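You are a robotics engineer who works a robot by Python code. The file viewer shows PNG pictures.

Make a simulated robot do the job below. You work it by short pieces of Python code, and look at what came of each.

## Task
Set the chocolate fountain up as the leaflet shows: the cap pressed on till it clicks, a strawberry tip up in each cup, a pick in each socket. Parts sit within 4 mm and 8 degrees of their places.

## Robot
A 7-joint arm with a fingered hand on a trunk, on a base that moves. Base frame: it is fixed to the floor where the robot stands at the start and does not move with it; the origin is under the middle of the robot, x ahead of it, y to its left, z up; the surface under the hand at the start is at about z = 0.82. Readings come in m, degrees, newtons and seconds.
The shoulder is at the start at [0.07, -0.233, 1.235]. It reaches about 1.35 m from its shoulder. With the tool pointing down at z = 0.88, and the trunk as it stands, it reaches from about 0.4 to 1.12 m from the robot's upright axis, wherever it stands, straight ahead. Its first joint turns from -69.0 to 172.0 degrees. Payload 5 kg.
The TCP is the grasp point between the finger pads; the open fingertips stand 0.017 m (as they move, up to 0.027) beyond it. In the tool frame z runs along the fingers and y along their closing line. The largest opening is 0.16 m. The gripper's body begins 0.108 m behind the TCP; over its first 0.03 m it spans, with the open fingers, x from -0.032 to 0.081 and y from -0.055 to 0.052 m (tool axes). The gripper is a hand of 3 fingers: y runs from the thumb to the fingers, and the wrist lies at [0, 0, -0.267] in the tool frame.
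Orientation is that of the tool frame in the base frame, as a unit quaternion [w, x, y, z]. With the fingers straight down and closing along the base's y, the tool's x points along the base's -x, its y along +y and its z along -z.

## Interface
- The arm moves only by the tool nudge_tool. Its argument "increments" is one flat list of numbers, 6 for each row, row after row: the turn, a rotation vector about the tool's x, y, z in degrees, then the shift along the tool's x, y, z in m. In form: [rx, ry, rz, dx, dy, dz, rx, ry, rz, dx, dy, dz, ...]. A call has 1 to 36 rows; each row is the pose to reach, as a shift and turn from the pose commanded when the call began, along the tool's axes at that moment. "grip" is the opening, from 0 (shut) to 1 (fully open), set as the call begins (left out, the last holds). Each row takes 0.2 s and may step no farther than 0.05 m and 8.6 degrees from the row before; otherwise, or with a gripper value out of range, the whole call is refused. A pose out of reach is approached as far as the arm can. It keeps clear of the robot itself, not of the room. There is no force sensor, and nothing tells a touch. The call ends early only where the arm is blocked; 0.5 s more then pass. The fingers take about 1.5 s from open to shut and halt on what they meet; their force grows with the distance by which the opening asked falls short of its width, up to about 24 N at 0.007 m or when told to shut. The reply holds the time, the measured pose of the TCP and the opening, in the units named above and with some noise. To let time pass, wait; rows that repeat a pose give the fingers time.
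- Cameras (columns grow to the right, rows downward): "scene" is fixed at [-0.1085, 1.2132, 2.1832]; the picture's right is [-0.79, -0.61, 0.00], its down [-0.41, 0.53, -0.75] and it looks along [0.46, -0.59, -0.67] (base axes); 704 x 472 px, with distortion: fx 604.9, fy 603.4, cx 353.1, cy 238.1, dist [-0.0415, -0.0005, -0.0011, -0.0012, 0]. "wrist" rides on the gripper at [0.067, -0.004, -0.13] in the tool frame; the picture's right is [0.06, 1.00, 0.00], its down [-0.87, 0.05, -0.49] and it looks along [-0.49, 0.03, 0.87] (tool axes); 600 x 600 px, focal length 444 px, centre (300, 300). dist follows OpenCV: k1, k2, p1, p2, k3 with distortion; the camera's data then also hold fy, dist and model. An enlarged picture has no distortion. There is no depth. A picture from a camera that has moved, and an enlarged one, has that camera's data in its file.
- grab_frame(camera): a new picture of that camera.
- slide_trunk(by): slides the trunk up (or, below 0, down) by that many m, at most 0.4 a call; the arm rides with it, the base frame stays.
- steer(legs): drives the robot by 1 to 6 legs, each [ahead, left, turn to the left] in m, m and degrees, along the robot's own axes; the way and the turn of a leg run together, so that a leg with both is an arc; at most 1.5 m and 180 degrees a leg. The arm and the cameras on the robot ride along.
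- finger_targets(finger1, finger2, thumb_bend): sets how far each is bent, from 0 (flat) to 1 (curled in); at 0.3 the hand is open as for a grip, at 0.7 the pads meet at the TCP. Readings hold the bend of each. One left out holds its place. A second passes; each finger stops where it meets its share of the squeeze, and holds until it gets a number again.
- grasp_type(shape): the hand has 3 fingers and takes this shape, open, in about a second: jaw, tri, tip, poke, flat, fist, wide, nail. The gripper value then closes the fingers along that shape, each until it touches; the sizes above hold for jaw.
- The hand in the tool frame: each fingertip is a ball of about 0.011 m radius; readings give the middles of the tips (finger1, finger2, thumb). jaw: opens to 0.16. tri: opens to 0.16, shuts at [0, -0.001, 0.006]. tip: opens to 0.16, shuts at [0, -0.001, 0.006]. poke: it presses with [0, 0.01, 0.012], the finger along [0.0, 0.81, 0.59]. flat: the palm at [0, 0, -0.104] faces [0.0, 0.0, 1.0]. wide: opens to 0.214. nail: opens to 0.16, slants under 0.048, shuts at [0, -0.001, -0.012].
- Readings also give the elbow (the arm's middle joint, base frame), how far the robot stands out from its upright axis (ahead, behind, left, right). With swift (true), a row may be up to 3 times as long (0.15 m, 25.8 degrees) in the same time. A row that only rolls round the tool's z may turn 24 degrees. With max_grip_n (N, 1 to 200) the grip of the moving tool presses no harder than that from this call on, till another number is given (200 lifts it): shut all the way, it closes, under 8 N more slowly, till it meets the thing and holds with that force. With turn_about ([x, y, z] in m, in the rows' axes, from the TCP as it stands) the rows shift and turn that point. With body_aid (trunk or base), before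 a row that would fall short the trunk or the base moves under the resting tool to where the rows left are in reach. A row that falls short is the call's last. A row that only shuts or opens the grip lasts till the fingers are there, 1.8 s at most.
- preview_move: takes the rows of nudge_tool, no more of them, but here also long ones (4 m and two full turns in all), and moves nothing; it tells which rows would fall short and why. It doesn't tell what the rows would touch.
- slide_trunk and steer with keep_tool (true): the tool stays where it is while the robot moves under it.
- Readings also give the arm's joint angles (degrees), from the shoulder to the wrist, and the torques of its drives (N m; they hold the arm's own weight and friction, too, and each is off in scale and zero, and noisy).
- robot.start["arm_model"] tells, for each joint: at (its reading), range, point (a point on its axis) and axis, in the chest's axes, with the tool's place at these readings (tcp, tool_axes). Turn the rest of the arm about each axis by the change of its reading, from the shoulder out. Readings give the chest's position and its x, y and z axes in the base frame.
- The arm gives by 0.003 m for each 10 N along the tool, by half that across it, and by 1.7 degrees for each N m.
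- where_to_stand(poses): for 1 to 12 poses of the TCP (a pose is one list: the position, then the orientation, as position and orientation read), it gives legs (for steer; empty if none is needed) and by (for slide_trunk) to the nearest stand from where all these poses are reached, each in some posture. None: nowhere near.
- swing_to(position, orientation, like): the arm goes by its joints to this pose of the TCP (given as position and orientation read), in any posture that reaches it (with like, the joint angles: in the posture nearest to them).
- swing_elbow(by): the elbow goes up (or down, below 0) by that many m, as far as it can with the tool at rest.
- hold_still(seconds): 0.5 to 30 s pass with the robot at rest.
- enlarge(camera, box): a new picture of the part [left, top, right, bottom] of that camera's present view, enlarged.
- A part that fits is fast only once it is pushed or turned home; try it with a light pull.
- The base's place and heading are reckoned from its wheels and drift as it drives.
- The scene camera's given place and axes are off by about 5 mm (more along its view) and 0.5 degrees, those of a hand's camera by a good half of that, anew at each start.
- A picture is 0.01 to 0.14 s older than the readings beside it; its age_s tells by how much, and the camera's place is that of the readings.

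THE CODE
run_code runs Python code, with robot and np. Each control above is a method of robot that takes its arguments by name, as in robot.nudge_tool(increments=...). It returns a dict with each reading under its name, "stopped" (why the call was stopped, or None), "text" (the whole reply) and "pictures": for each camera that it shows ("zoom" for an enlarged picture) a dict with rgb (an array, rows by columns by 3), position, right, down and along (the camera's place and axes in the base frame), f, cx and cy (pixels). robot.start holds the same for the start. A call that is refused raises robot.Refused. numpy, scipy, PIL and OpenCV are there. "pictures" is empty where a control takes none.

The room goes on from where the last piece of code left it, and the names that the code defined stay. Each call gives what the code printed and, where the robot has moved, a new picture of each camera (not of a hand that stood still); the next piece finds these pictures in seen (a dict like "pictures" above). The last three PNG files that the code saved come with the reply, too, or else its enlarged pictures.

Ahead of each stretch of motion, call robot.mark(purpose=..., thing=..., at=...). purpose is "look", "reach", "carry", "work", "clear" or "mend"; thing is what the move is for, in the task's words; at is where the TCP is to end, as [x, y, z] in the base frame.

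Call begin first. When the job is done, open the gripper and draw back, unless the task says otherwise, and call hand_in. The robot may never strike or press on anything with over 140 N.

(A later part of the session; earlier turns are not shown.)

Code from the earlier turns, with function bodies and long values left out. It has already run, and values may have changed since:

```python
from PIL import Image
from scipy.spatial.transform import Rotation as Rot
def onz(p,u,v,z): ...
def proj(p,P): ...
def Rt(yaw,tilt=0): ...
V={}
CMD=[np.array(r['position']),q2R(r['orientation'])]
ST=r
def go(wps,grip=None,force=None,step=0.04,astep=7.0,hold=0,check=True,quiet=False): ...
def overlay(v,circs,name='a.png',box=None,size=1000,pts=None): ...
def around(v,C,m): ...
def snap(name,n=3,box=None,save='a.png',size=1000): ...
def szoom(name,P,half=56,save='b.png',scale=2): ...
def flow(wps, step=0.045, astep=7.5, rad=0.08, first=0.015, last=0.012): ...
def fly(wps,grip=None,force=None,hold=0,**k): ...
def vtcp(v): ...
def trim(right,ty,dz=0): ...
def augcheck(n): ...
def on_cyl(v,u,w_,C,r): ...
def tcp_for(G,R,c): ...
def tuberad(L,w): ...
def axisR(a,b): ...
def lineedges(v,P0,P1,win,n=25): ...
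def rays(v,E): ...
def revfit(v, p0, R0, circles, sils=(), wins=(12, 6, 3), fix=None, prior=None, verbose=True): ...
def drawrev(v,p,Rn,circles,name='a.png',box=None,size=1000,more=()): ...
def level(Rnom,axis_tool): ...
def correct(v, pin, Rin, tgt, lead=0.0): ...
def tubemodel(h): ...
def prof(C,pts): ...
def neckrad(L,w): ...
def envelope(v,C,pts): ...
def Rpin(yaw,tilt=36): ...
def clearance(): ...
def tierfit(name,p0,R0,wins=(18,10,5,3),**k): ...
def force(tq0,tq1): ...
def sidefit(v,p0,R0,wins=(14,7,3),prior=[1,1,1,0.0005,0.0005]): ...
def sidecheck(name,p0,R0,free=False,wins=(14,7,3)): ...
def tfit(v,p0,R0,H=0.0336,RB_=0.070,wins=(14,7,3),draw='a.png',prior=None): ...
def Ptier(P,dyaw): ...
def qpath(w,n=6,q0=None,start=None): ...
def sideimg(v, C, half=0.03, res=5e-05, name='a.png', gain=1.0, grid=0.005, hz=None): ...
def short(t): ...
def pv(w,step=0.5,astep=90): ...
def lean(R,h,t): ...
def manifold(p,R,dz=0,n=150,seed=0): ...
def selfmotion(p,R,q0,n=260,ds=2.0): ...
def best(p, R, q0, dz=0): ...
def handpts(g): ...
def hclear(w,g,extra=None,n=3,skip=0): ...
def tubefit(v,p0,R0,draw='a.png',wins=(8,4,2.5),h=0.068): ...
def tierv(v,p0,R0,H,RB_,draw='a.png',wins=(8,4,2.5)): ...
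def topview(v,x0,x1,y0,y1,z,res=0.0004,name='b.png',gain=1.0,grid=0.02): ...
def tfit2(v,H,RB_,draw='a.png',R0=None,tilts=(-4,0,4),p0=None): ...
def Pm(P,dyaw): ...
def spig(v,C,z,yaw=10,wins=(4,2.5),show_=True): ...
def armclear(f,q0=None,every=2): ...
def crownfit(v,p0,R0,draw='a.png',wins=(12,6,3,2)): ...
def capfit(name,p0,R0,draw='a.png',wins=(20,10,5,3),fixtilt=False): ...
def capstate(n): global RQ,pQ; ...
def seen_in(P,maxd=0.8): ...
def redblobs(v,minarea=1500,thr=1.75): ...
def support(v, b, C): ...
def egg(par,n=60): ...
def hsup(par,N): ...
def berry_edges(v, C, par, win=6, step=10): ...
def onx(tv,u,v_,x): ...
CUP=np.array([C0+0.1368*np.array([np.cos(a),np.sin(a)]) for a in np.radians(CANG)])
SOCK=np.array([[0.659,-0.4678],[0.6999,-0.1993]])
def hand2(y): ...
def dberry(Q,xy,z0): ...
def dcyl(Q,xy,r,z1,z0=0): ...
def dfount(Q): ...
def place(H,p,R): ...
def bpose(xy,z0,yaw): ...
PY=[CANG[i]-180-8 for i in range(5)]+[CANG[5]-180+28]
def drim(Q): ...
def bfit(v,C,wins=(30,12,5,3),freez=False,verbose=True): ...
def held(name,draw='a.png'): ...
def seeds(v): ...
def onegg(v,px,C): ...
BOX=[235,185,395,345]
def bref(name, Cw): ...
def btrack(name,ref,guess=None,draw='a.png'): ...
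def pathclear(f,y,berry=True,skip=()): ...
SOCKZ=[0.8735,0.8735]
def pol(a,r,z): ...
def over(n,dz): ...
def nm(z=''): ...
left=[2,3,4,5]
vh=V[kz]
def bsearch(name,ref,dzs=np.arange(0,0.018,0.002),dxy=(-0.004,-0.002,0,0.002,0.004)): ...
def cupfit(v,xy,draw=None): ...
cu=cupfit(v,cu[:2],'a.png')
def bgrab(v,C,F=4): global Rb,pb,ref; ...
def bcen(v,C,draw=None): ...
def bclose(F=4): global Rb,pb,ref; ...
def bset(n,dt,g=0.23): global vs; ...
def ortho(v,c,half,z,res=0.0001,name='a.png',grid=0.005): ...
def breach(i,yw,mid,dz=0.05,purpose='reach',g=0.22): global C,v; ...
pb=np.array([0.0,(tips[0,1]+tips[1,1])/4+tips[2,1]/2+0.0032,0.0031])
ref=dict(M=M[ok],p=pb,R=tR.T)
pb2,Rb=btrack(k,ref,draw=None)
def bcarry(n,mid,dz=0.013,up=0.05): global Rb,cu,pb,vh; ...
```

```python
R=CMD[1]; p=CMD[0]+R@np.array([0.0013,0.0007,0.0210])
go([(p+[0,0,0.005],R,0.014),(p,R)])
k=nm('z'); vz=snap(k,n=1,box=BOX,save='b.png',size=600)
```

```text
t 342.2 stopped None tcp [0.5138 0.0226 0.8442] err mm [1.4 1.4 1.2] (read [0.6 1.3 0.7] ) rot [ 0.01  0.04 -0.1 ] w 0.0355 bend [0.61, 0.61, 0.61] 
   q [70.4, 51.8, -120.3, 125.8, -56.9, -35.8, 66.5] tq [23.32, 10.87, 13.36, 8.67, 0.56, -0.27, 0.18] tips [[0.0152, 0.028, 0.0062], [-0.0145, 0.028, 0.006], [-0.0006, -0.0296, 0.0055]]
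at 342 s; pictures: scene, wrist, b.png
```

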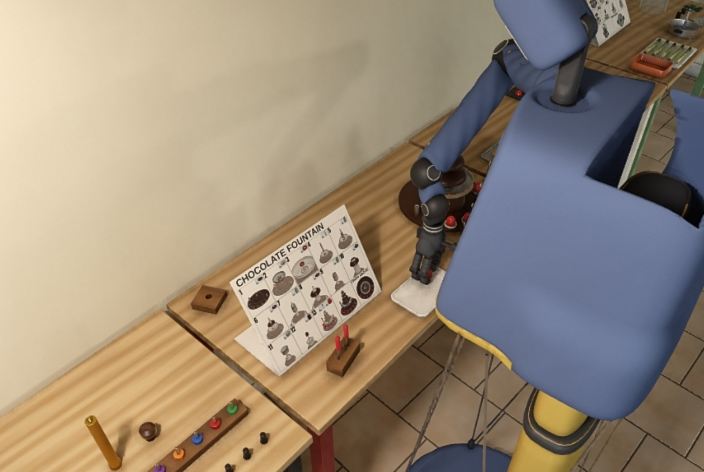

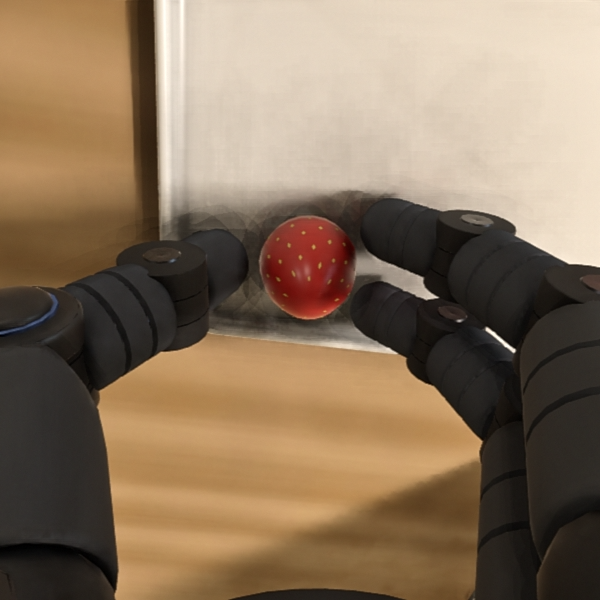

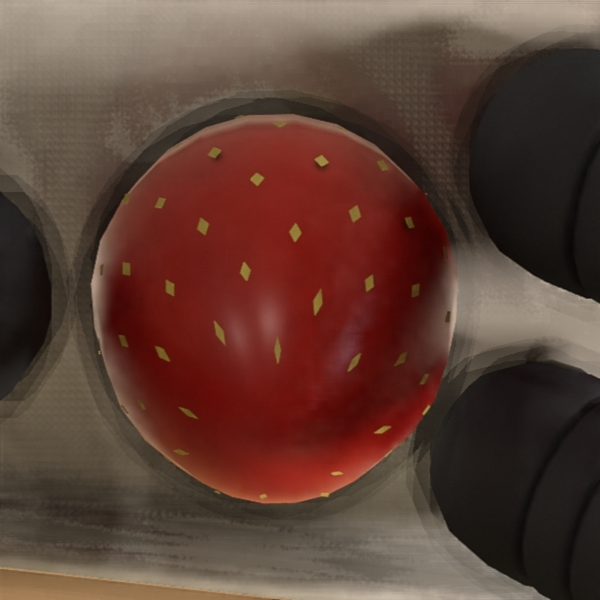

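```python
R=CMD[1]; p=CMD[0]+R@np.array([0,-0.0002,-0.0003])
go([(p,R)],grip=0,force=6,hold=5)
k=nm('z'); vv=snap(k,n=1,box=BOX,save='a.png',size=600); tp,tR=vtcp(vv)
tips=np.array(ST['fingertips']); pb=np.array([0.0,(tips[0,1]+tips[1,1])/4+tips[2,1]/2+0.0032,0.0033])
M=onegg(vv,seeds(vv),tp+tR@pb); ok=~np.isnan(M[:,0]); ref=dict(M=M[ok],p=pb,R=tR.T); print('held',pb.round(4),len(ref['M']))
assert 0.019<ST['width']<0.027 and abs(tips[0,1]-tips[1,1])<0.0026
left.remove(4)
robot.mark(purpose='carry',thing='strawberry',at=list(map(float,over(5,0)[0])))
go([(p+[0,0,0.002],R),(p+[0,0,0.006],R),(p+[0,0,0.012],R)])
k=nm('z'); vz=snap(k,n=1,box=BOX,save='b.png',size=600); pb2,Rb=btrack(k,ref,draw=None)
for yw in (-45,-49,-55,-60,-65):
    PY[5]=yw; pp,RR=over(5,0.003)
    print(yw,[[round(x*1000,1) for x in (dfount(Q),dcyl(Q,SOCK[1],0.008,SOCKZ[1]),dberry(Q,CUP[4],0.8325))] for Q in [place(hand2(y),pp,RR) for y in (0.023,0.028)]])
PY[5]=-49
```

```text
t 343.5 stopped None tcp [0.5135 0.0222 0.8421] err mm [ 1.1  1.2 -1.2] (read [2.2 1.8 0.5] ) rot [ 0.03 -0.06 -0.13] w 0.0253 bend [0.64, 0.64, 0.64] 
   q [70.4, 52.0, -120.3, 125.8, -56.7, -35.7, 66.2] tq [24.29, 10.52, 14.01, 9.79, 0.35, -0.24, 0.21] tips [[0.0149, 0.0223, 0.0061], [-0.0149, 0.0231, 0.0065], [-0.0002, -0.0229, 0.0044]]
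held [0.     0.0031 0.0033] 22
t 344.5 stopped None tcp [0.5122 0.0208 0.8545] err mm [-0.2 -0.2 -0.8] (read [ 0.7 -1.1 -0.4] ) rot [ 0.14 -0.1  -0.09] w 0.0249 bend [0.64, 0.64, 0.64] 
   q [71.2, 52.5, -120.0, 127.0, -57.9, -35.4, 67.2] tq [25.51, 9.6, 14.76, 9.31, 0.36, -0.17, 0.17] tips [[0.0149, 0.0223, 0.0061], [-0.0149, 0.0219, 0.0063], [-0.0007, -0.0229, 0.0045]]
 seeds 22 / 22 rms 0.29 in hand [-0.      0.003   0.0036] moved mm [-0.  -0.1  0.3] centre [0.5123 0.0238 0.8509] tilt 0.9 [ 0.001 -0.016]
-45 [[np.float64(1.0), np.float64(9.0), np.float64(8.9)], [np.float64(0.8), np.float64(9.3), np.float64(5.6)]]
-49 [[np.float64(4.9), np.float64(6.0), np.float64(7.5)], [np.float64(4.8), np.float64(5.9), np.float64(4.1)]]
-55 [[np.float64(10.9), np.float64(1.9), np.float64(6.0)], [np.float64(11.0), np.float64(0.9), np.float64(2.2)]]
-60 [[np.float64(15.8), np.float64(-1.0), np.float64(5.4)], [np.float64(16.0), np.float64(-2.8), np.float64(1.4)]]
-65 [[np.float64(20.6), np.float64(-3.2), np.float64(5.3)], [np.float64(20.8), np.float64(-5.9), np.float64(1.3)]]
at 345 s; pictures: scene, wrist, a.png, b.png
```

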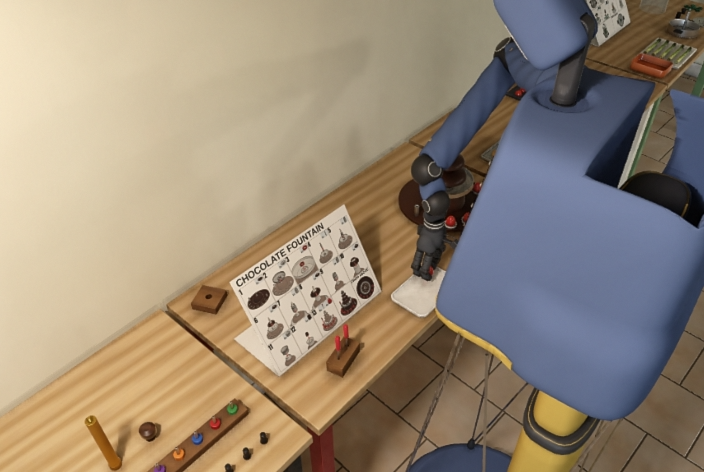

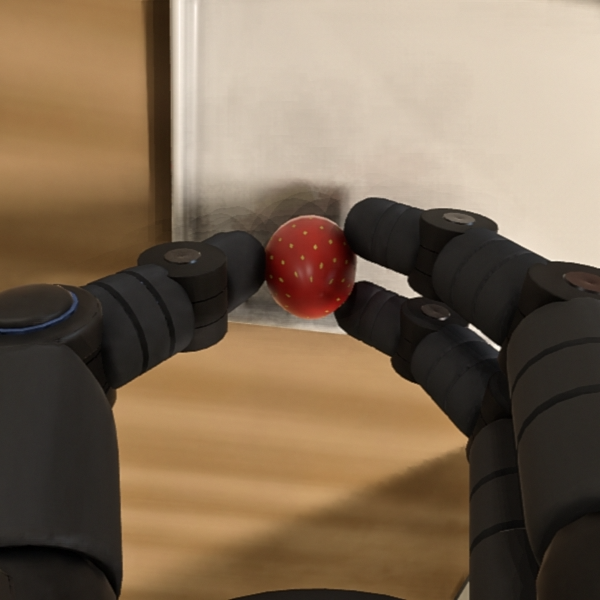

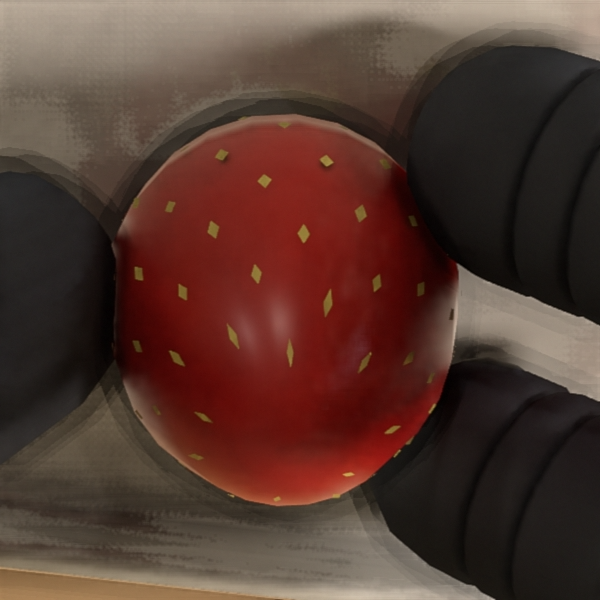

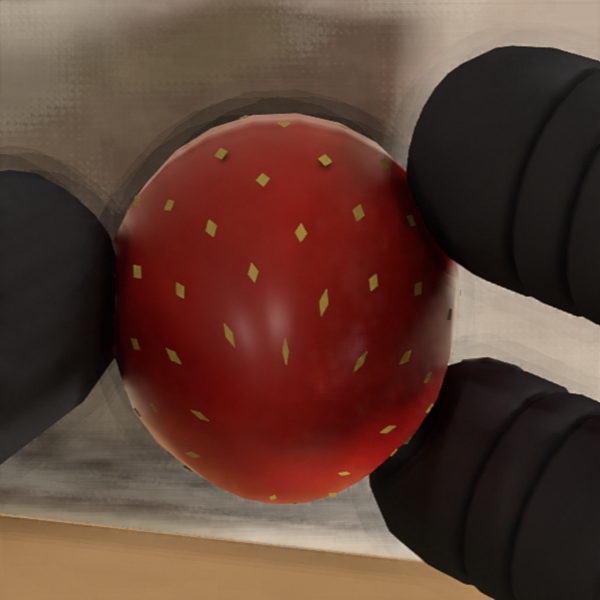

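```python
PY[5]=-49.5
bcarry(5,[(np.array([0.585,-0.11,0.908]),Rt(-35,0))],dz=0.0136)
```

```text
12 [180 185 176 160 138 115  96  67  40  15   6   6]
t 347.4 stopped None tcp [ 0.6343 -0.2     0.8666] err mm [0.1 0.3 0.2] (read [-0.4 -0.9 -0.4] ) rot [ 0.13  0.21 -0.05] w 0.0243 bend [0.64, 0.64, 0.64] 
   q [75.9, 69.0, -115.2, 109.8, -55.0, -17.2, 86.0] tq [22.27, 11.38, 18.12, 5.07, 0.49, -0.27, 0.15] tips [[0.0149, 0.0223, 0.0061], [-0.0149, 0.0219, 0.0063], [-0.0007, -0.0229, 0.0045]]
 seeds 21 / 22 rms 0.19 in hand [-0.0001  0.0031  0.0038] moved mm [-0.1 -0.   0.5] centre [ 0.6367 -0.198   0.8628] tilt 0.8 [-0.003 -0.013]
cup [ 0.6367 -0.1988  0.8325] 58
cup - berry, tool axes mm [-0.7 -0.5 30.6] cmd [ 0.6342 -0.2002  0.8665] tp [ 0.6343 -0.2     0.8666]
at 347 s; pictures: scene, wrist, b.png, a.png
```

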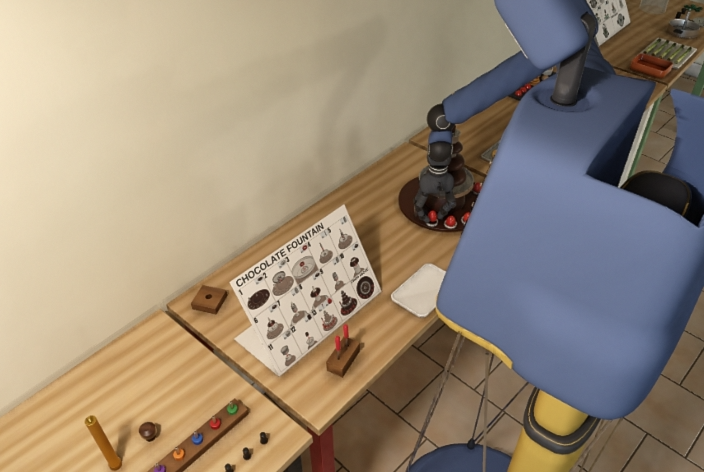

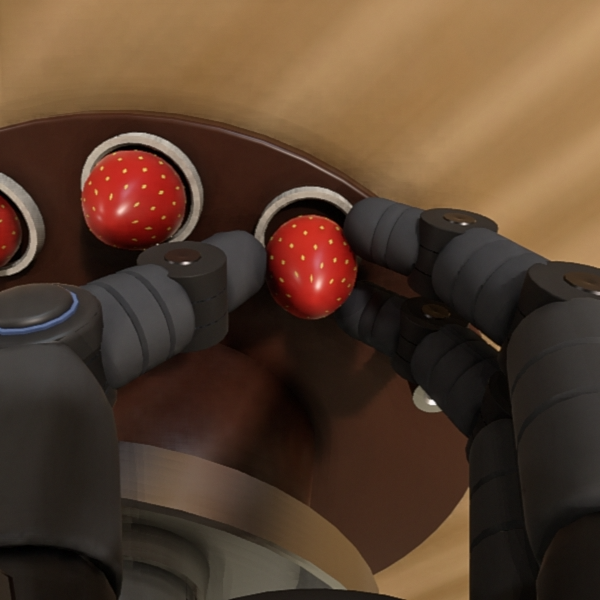

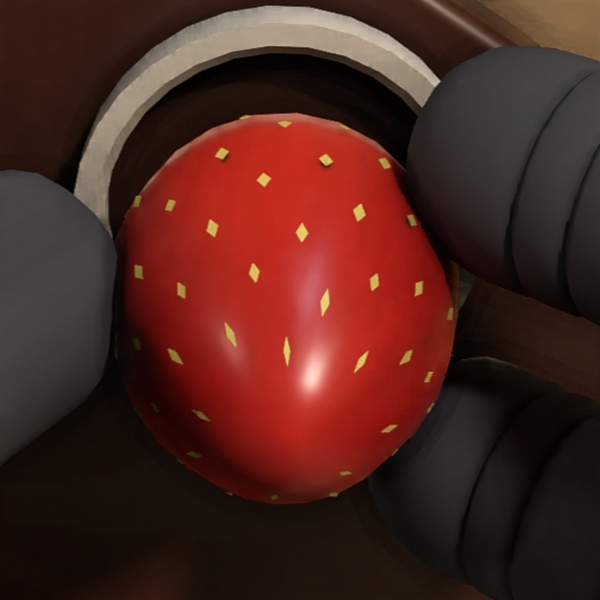

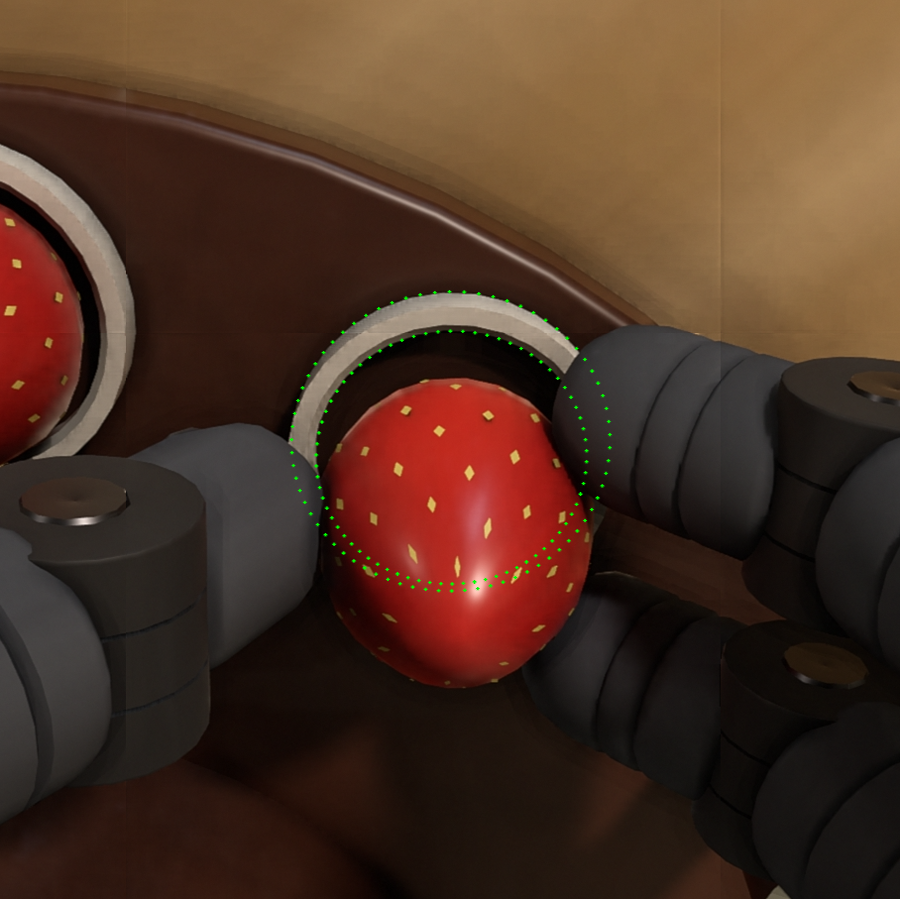

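```python
bset(5,[-0.0008,-0.0005,0.0095],g=0.205)
```

```text
t 348.0 stopped None tcp [ 0.6345 -0.2012  0.8578] err mm [ 0.1 -0.   0.8] (read [-0.6 -0.7  0.6] ) rot [-0.01  0.17 -0.07] w 0.0243 bend [0.64, 0.64, 0.64] 
   q [75.1, 68.6, -115.2, 109.0, -54.0, -17.3, 85.5] tq [19.67, 12.07, 16.19, 4.09, 0.04, -0.31, 0.19] tips [[0.0147, 0.0218, 0.0061], [-0.0149, 0.0219, 0.0063], [-0.0007, -0.0229, 0.0045]]
t 349.5 stopped None tcp [ 0.6358 -0.2019  0.8558] err mm [ 1.4 -0.7 -1.1] (read [ 0.2 -1.3 -1. ] ) rot [0.11 0.2  0.01] w 0.0318 bend [0.63, 0.61, 0.62] 
   q [75.0, 68.5, -115.2, 108.9, -54.0, -17.3, 85.4] tq [23.31, 11.61, 17.88, 4.82, 0.32, -0.19, 0.24] tips [[0.0144, 0.0257, 0.0056], [-0.0147, 0.0271, 0.0071], [0.0005, -0.0279, 0.0056]]
cup [ 0.6377 -0.1994  0.8325] 58
(np.float64(17.25637566870517), array([0.002 , 0.0021, 0.0033]))
 seeds 20 / 22 rms 1.14 in hand [0.0015 0.0028 0.0035] moved mm [ 1.5 -0.3  0.2] centre [ 0.6369 -0.199   0.8524] tilt 1.6 [-0.025  0.012]
berry-cup (tool axes) [  1.   -0.4 -19.9]
at 350 s; pictures: scene, wrist, a.png
```

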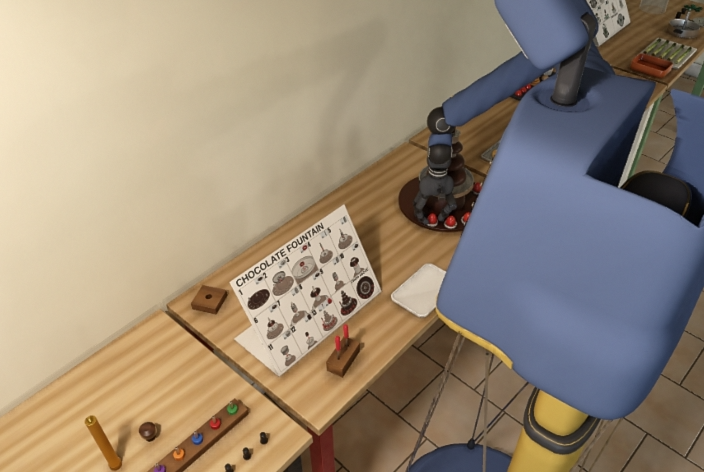

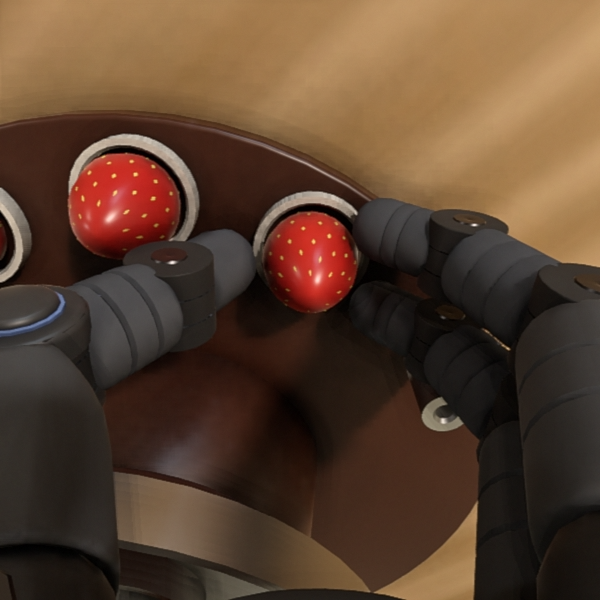

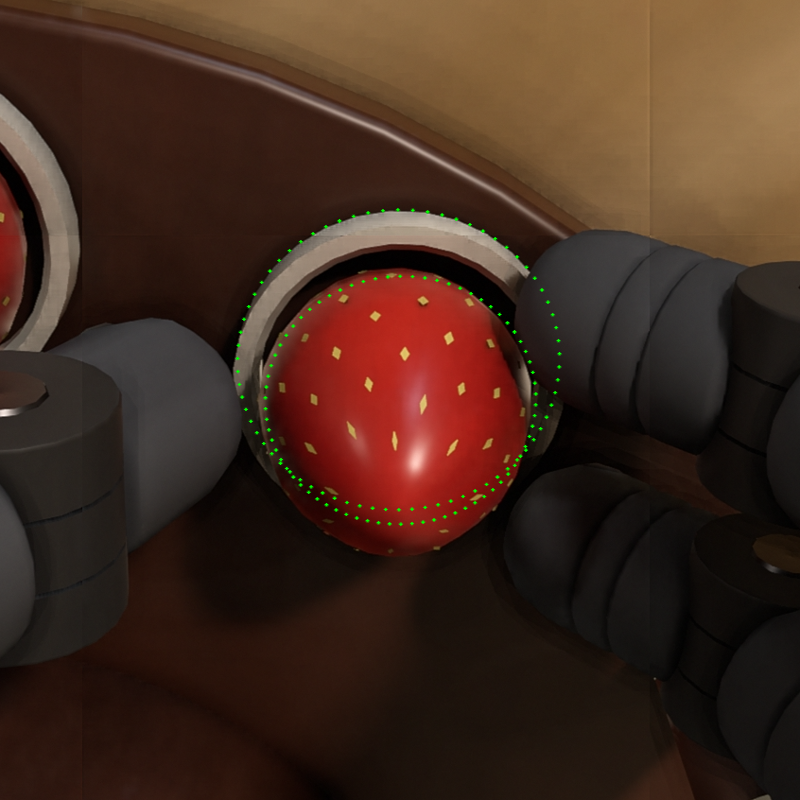

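```python
s=szoom('s230',np.r_[0.525,0.44,0.89],half=58,save='a.png')
z=robot.enlarge(camera='scene',box=[296,268,392,346])['pictures']['zoom']; Image.fromarray(z['rgb']).resize((z['rgb'].shape[1]*2,z['rgb'].shape[0]*2),Image.LANCZOS).save('b.png')
for k in V:
    vv=V[k]
    try:
        px=proj(vv,[np.r_[0.525,0.44,0.92]])[0]; H,W=vv['rgb'].shape[:2]
        d=np.r_[0.525,0.44,0.92]-vv['position']
        if 0<px[0]<W and 0<px[1]<H and d@vv['along']>0: print(k,np.round(vv['position'],3),px.round(0),(W,H),round(vv['f']/np.linalg.norm(d)/1000,2))
    except Exception as e: print(k,e)
```

```text
s37 [-0.113  1.209  2.179] [154. 426.] (704, 474) 2.36
w38 [0.505 0.104 1.016] [1112. 1155.] (1800, 1800) 3.81
w39 [0.515 0.144 0.952] [1158. 1402.] (1800, 1800) 4.47
w40 [0.517 0.142 0.998] [1157. 1184.] (1800, 1800) 4.33
w41 [ 0.64  -0.459  1.269] [1365. 1013.] (1800, 1800) 1.37
w42 [ 0.639 -0.457  1.17 ] [1397. 1180.] (1800, 1800) 1.42
w43 [ 0.64  -0.453  1.052] [1421. 1414.] (1800, 1800) 1.47
w44 [ 0.64  -0.453  1.034] [1437. 1464.] (1800, 1800) 1.47
w45 [ 0.62  -0.515  1.145] [1370. 1298.] (1800, 1800) 1.35
s108 [-0.113  1.209  2.179] [337. 169.] (704, 474) 3.14
s230 [-0.113  1.209  2.179] [351. 193.] (704, 474) 2.27
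at 350 s; pictures: a.png, b.png
```

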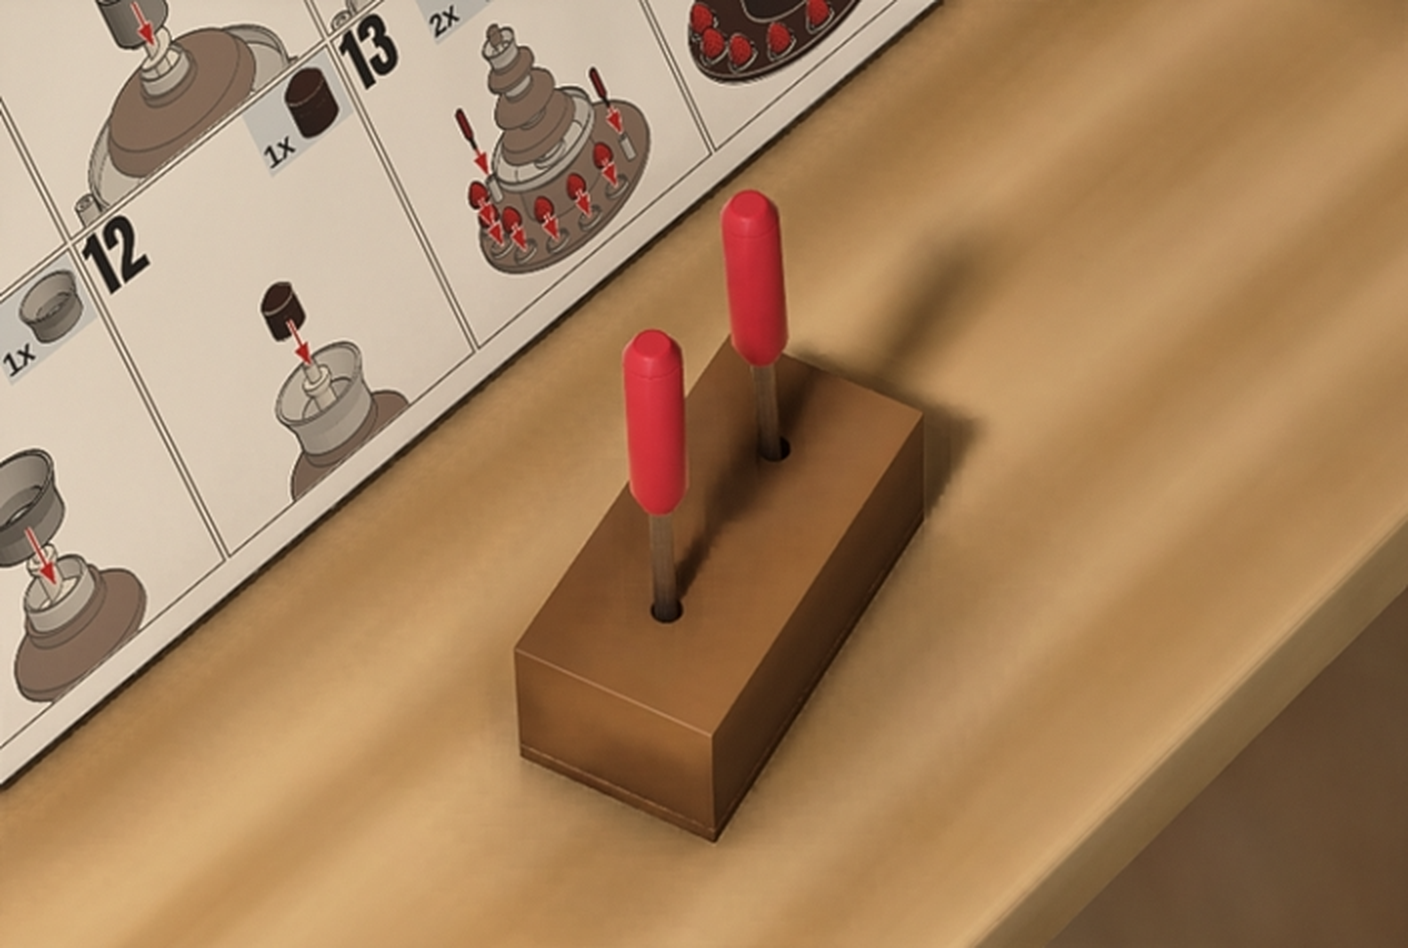

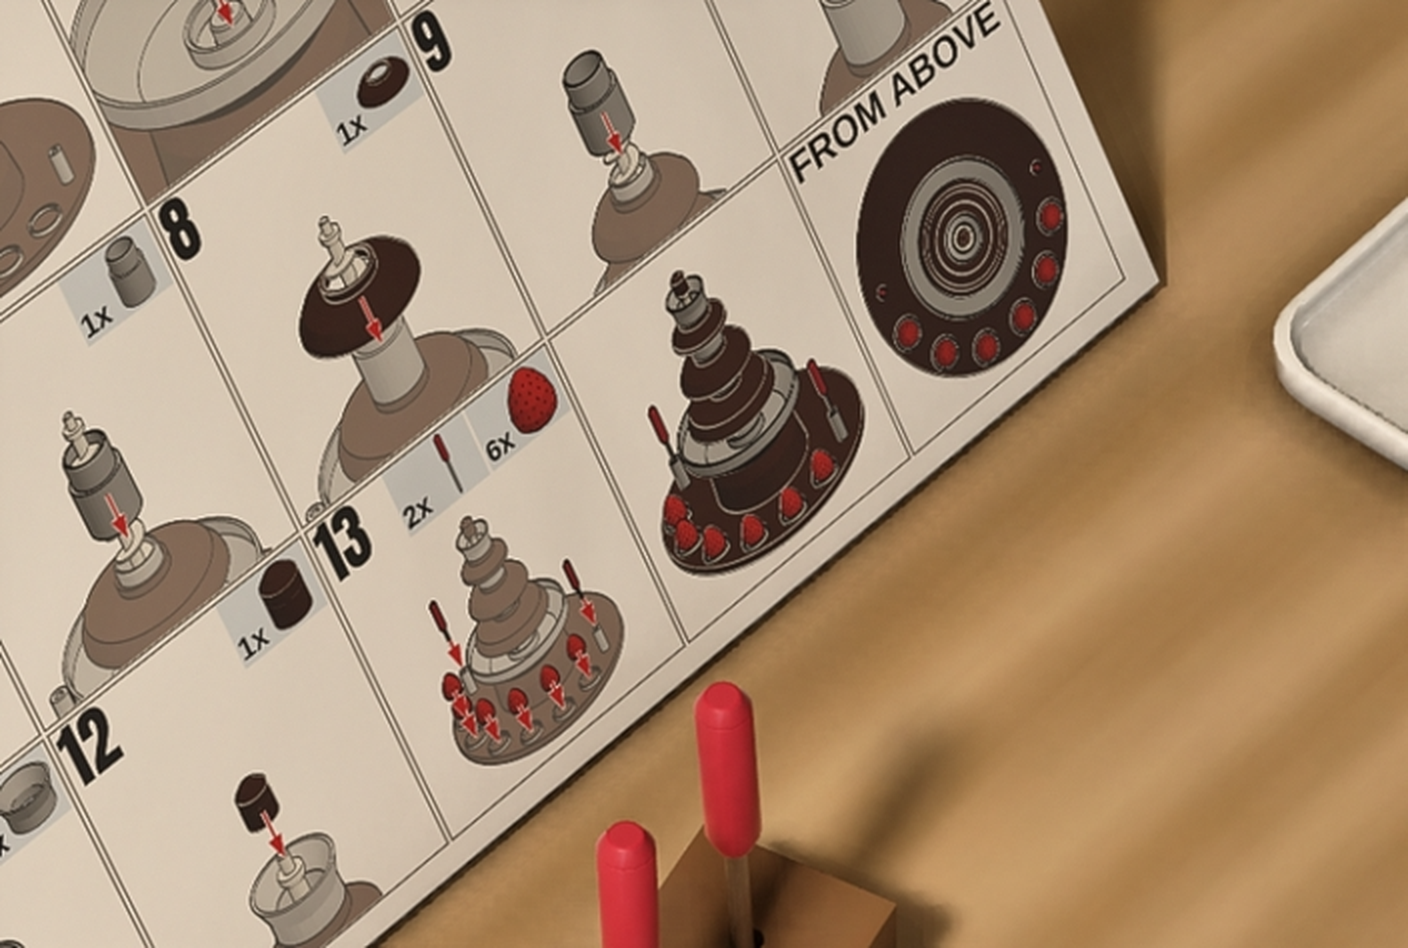

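```python
ims=[]
for k in ('w38','w39','w40'):
    vv=V[k]; u,w_=proj(vv,[np.r_[0.525,0.44,0.90]])[0]; b=[int(u-200),int(w_-300),int(u+200),int(w_+300)]; print(k,b)
    ims.append(np.array(Image.fromarray(vv['rgb']).crop(b).resize((600,900),Image.LANCZOS)))
Image.fromarray(np.hstack(ims)).save('a.png')
s=V['s230']
for nme,u,w_,z in [('holeA',774,448,0.855),('holeB',666,610,0.855),('corner top',712,735,0.855),('corner bottom',714,843,0.82),('topA',749,203,0.947),('topB',652,345,0.947)]:
    print(nme,onz(s,u/2,w_/2,z))
```

```text
w38 [908, 780, 1308, 1380]
w39 [953, 1002, 1353, 1602]
w40 [952, 797, 1352, 1397]
holeA [0.5337 0.4045 0.855 ]
holeB [0.5254 0.4543 0.855 ]
corner top [0.4967 0.4744 0.855 ]
corner bottom [0.4947 0.4773 0.82  ]
topA [0.5337 0.4111 0.947 ]
topB [0.5263 0.4544 0.947 ]
at 350 s; pictures: a.png
```

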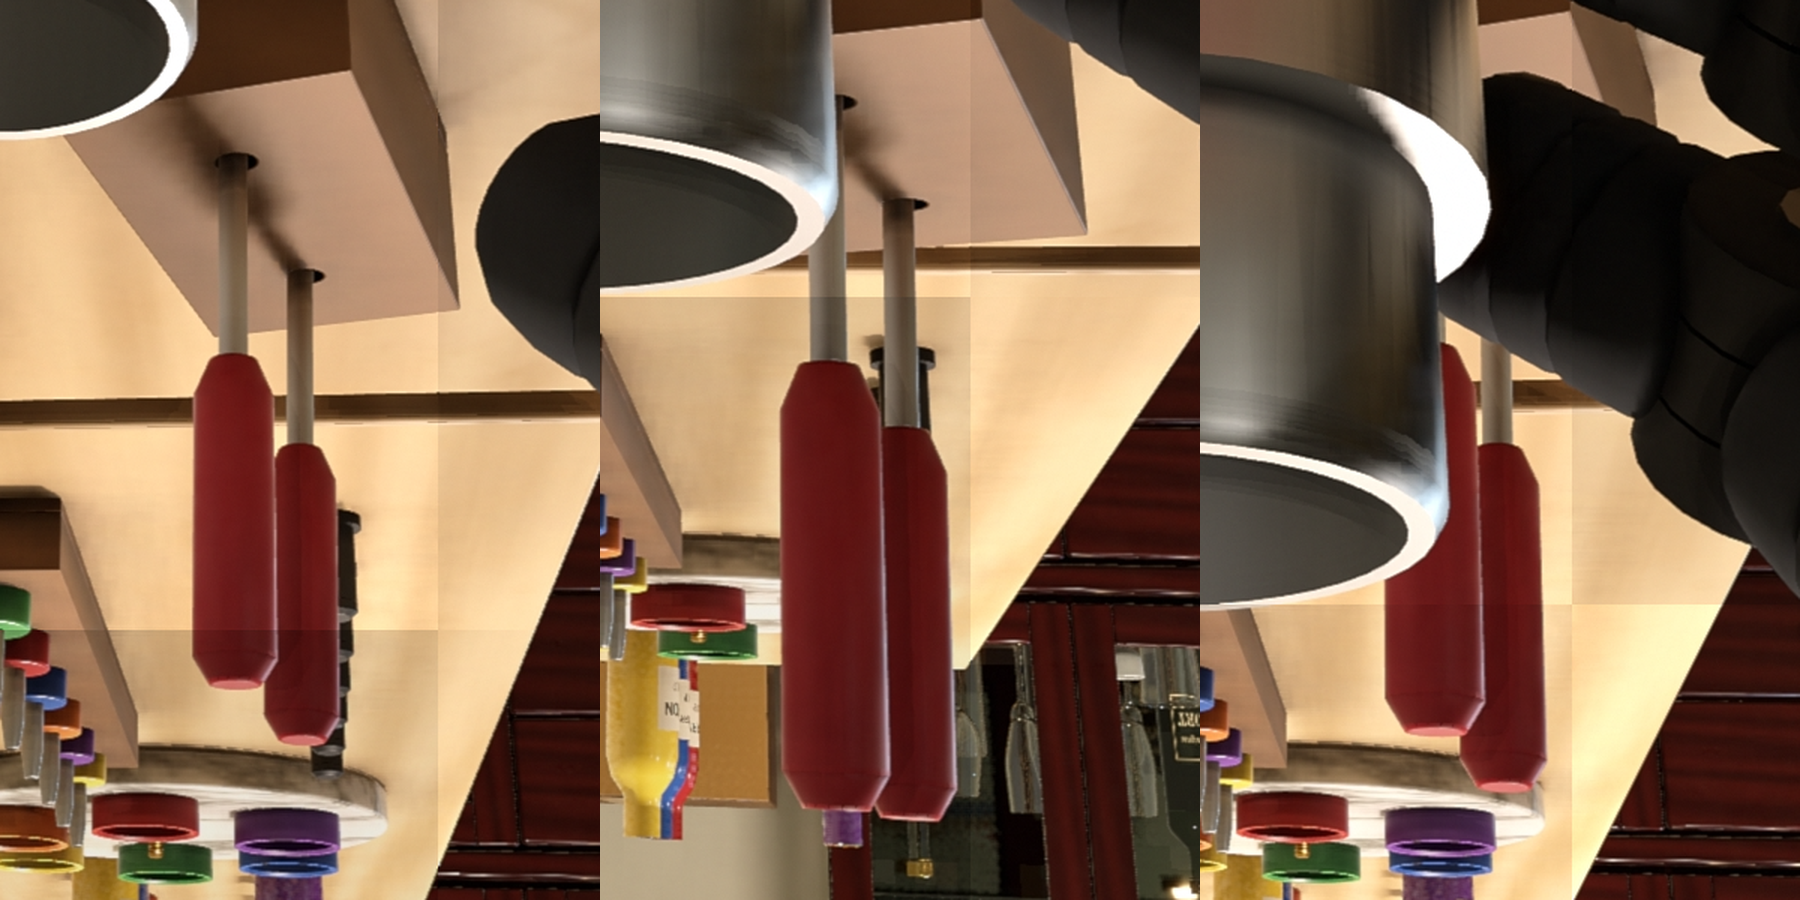

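```python
def tri(obs):
    A=np.zeros((3,3)); b=np.zeros(3); L=[]
    for k,u,w_ in obs:
        vv=V[k]; d=rays(vv,np.array([[u,w_]],float))[0]; d=d/np.linalg.norm(d); o=np.array(vv['position']); M=np.eye(3)-np.outer(d,d); A+=M; b+=M@o; L.append((o,M))
    P=np.linalg.solve(A,b); return P,[round(np.linalg.norm(M@(P-o))*1000,1) for o,M in L]
c38=lambda u,w_:('w38',908+u/1.5,780+w_/1.5); c39=lambda u,w_:('w39',953+(u-600)/1.5,1002+w_/1.5); c40=lambda u,w_:('w40',952+(u-1200)/1.5,797+w_/1.5); cs=lambda u,w_:('s230',u/2,w_/2)
PK={}
for n,o in dict(holeA=[c38(237,160),c39(832,102),cs(774,448)],holeB=[c38(306,275),c39(906,204),cs(666,610)],topA=[c38(237,683),c39(838,806),c40(1436,732),cs(749,203)],topB=[c38(302,738),c39(916,817),c40(1505,787),cs(652,345)],botA=[c38(234,360),c39(829,366),cs(762,355)],botB=[c38(300,450),c39(901,432),cs(660,505)]).items():
    PK[n],e=tri(o); print(n,PK[n].round(4),e)
vv=V['w39']; D=(PK['topA']-[0,0,0.025]-vv['position'])@vv['along']; print('handle dia',103/1.5/vv['f']*D)
D=(PK['botA']-[0,0,0.015]-vv['position'])@vv['along']; print('shaft dia',35/1.5/vv['f']*D)
vv=V['w38']; D=(PK['holeA']-vv['position'])@vv['along']; print('hole dia',43/1.5/vv['f']*D)
```

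```text
holeA [0.5314 0.4071 0.8593] [np.float64(0.5), np.float64(0.6), np.float64(0.2)]
holeB [0.5233 0.4567 0.8593] [np.float64(0.5), np.float64(0.5), np.float64(0.0)]
topA [0.5339 0.411  0.9468] [np.float64(0.3), np.float64(0.7), np.float64(0.6), np.float64(0.1)]
topB [0.5268 0.4541 0.9467] [np.float64(0.8), np.float64(1.0), np.float64(0.7), np.float64(0.3)]
botA [0.5328 0.4096 0.8945] [np.float64(0.6), np.float64(0.2), np.float64(0.5)]
botB [0.5254 0.4555 0.8945] [np.float64(0.7), np.float64(0.2), np.float64(0.6)]
handle dia 0.012900282089645356
shaft dia 0.004688159881119897
hole dia 0.007294669079816149
at 350 s; pictures: none, as the robot has not moved
```

```python
print(robot.start['arm_model']['range'])
axA=(PK['topA']-PK['holeA']); axA/=np.linalg.norm(axA); axB=(PK['topB']-PK['holeB']); axB/=np.linalg.norm(axB)
def Rax(yaw,a): 
    R=Rt(yaw,0); c=np.cross([0,0,1.],a); return Rot.from_rotvec(c/np.linalg.norm(c)*np.arcsin(np.linalg.norm(c))).as_matrix()@R
for yw in (-60,-50):
    w=[(CMD[0]+[0,0,0.06],CMD[1]),(np.array([0.55,0.05,0.99]),Rt(-50,0)),(PK['topA']+[0,0,0.03],Rax(yw,axA))]
    qpath(w); print(yw,pv(w))
```

```text
[[-66.0, 170.0], [-23.0, 147.0], [-147.0, 147.0], [2.0, 144.0], [-84.0, 84.0], [-115.0, 115.0], [-172.0, 172.0]]
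    [ 0.634 -0.201  0.917] q [ 51.  73. -78. 112. -70. -20.  84.] e 0.0 elbow [ 0.33 -0.47  1.42]
    [0.55 0.05 0.99] q [  78.   52. -108.  135.  -75.  -24.  131.] e 0.0 elbow [ 0.53 -0.36  1.46]
    [0.534 0.411 0.977] q [  80.    4. -110.  118.  -78.  -15.  170.] e 0.0196 elbow [0.72 0.06 1.44]
-60 every row is in reach | 
    [ 0.634 -0.201  0.917] q [ 51.  73. -78. 112. -70. -20.  84.] e 0.0 elbow [ 0.33 -0.47  1.42]
    [0.55 0.05 0.99] q [  78.   52. -108.  135.  -75.  -24.  131.] e 0.0 elbow [ 0.53 -0.36  1.46]
    [0.534 0.411 0.977] q [  84.    2. -113.  118.  -73.  -14.  165.] e 0.0 elbow [0.73 0.07 1.47]
-50 every row is in reach |
at 350 s; pictures: scene, wrist
```

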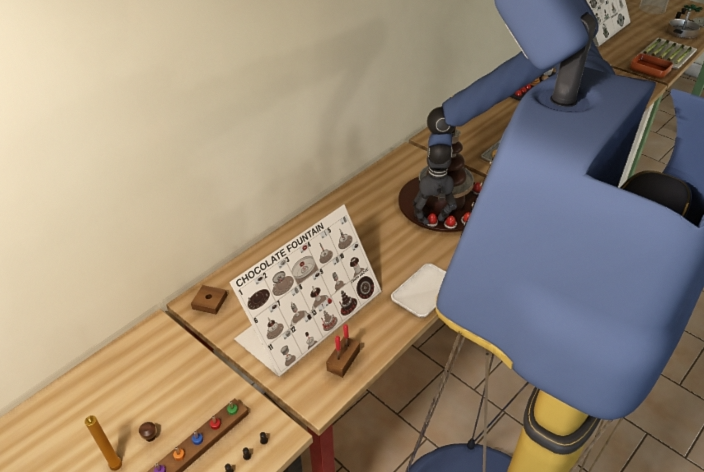

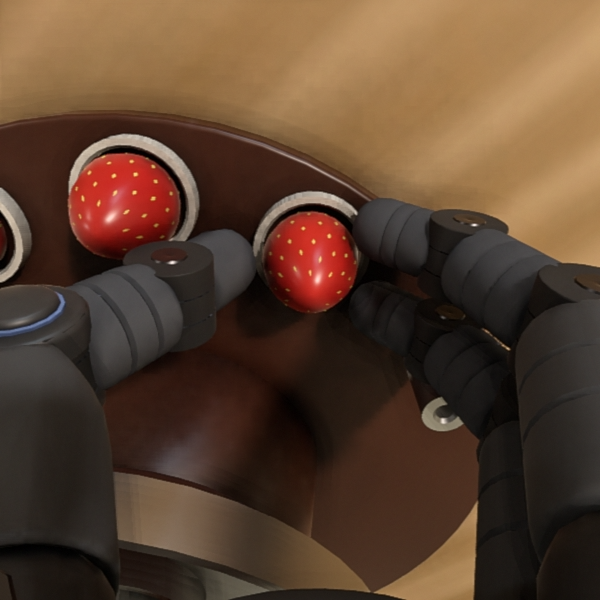

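```python
RB=Rax(-35,axB); PY0=0.0038
gB=PK['topB']-axB*0.011-RB[:,1]*PY0      # TCP at the grip
hB=gB+axB*0.036
w=[(CMD[0]+[0,0,0.065],CMD[1]),(np.array([0.56,-0.04,0.985]),Rt(-44,0)),(np.array([0.52,0.30,1.01]),Rt(-37,0)),(hB+axB*0.035,RB),(hB,RB)]
f=flow(w,rad=0.05,first=0.010,last=0.008); print(len(f),pathclear(f,0.027,berry=False)); print(hclear(f,0.2))
def dleaf(Q):
    # leaflet plane
    a=np.array([0.59,0.155,0.82]); b=np.array([0.63,0.575,0.82]); c=np.array([0.745,0.14,1.083]); n=np.cross(b-a,c-a); n/=np.linalg.norm(n); n=n if n[0]<0 else -n
    m=(Q[:,1]>0.10)&(Q[:,2]<1.14); return (((Q[m,:3]-a)@n-Q[m,3]).min() if m.any() else 9)
def dpick(Q,k):
    h,t=PK['hole'+k],PK['top'+k]; S=h+np.linspace(0,0.94,20)[:,None]*(t-h); return (np.linalg.norm(Q[:,None,:3]-S[None],axis=2).min(1)-Q[:,3]-0.0065).min()
print([round(dleaf(place(hand2(0.027),p,R))*1000) for p,R,_ in f])
print([round(min(dpick(place(hand2(0.027),p,R),k) for k in 'AB')*1000) for p,R,_ in f])
for y in (0.027,0.022,0.013): print(y,dpick(place(hand2(y),gB,RB),'A'),dpick(place(hand2(y),gB,RB),'B'))
print(armclear(f)); qpath(w+[(gB,RB)]); print(pv(w+[(gB,RB),(gB+axB*0.06,RB)]))
```

```text
20 [  2   6  23  60 102 140 178 216 253 291 330 371 411 451 490 527 564 595 609 607]
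[  6.   8.  19.  54.  96. 137. 143. 118.  95.  79.  77.  82. 102. 132. 167. 199. 230. 259. 275. 274.]
[9000, 9000, 9000, 9000, 9000, 9000, 9000, 9000, 94, 83, 93, 103, 113, 122, 127, 129, 131, 129, 120, 116]
[535, 538, 520, 489, 453, 415, 375, 333, 290, 248, 206, 166, 127, 93, 65, 45, 44, 39, 26, 19]
0.027 0.012506633956610561 0.01015465810531993
0.022 0.011891273933128176 0.0061173689246312194
0.013 0.012224801286402905 -0.0006647466516065239
[104. 154. 225. 267. 270. 291. 323. 401. 447. 437. 457.]
    [ 0.634 -0.201  0.922] q [ 52.  73. -78. 113. -70. -19.  85.] e 0.0 elbow [ 0.33 -0.47  1.43]
    [ 0.56  -0.04   0.985] q [ 70.  65. -98. 132. -76. -24. 109.] e 0.0 elbow [ 0.43 -0.43  1.45]
    [0.52 0.3  1.01] q [  88.   14. -117.  132.  -70.  -19.  152.] e 0.0 elbow [ 0.72 -0.05  1.51]
    [0.527 0.449 1.007] q [  86.    1. -111.  119.  -71.  -12.  151.] e 0.0 elbow [0.73 0.08 1.49]
    [0.526 0.45  0.972] q [  82.    2. -111.  117.  -71.  -16.  148.] e 0.0 elbow [0.73 0.08 1.45]
    [0.524 0.451 0.936] q [  77.    2. -112.  114.  -72.  -19.  145.] e 0.0 elbow [0.72 0.07 1.41]
every row is in reach |
at 350 s; pictures: scene, wrist
```

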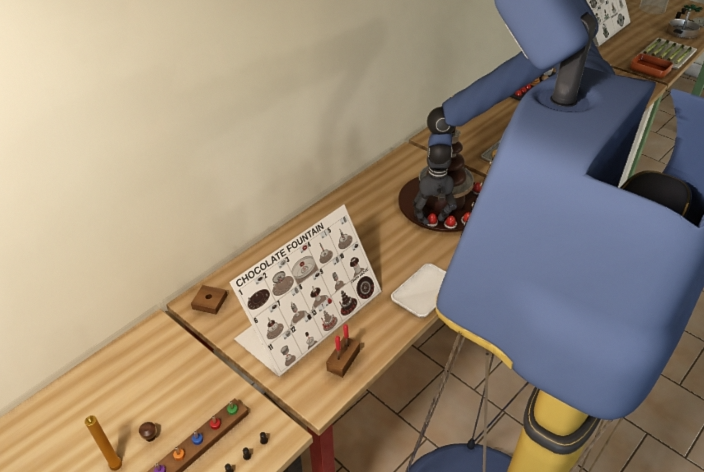

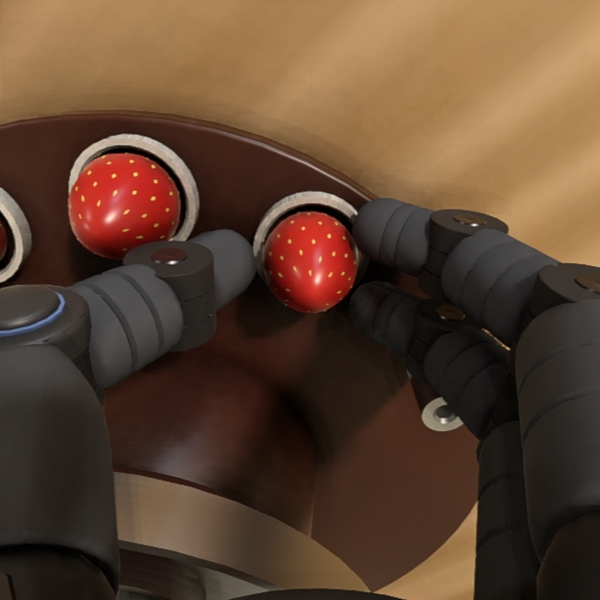

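```python
vsL=snap('wSL',n=1,box=[392,364,492,464],save=None)
overlay(vsL,[(np.r_[SOCK[1],0.8734],0.008),(np.r_[SOCK[1],0.8734],0.003)],'a.png',size=900)
s=szoom('sSL',np.r_[SOCK[1],0.87],half=58,save=None)
overlay(s,[(np.r_[SOCK[1],0.8734],0.008)],'b.png',size=1400)
```

```text
at 350 s; pictures: a.png, b.png
```

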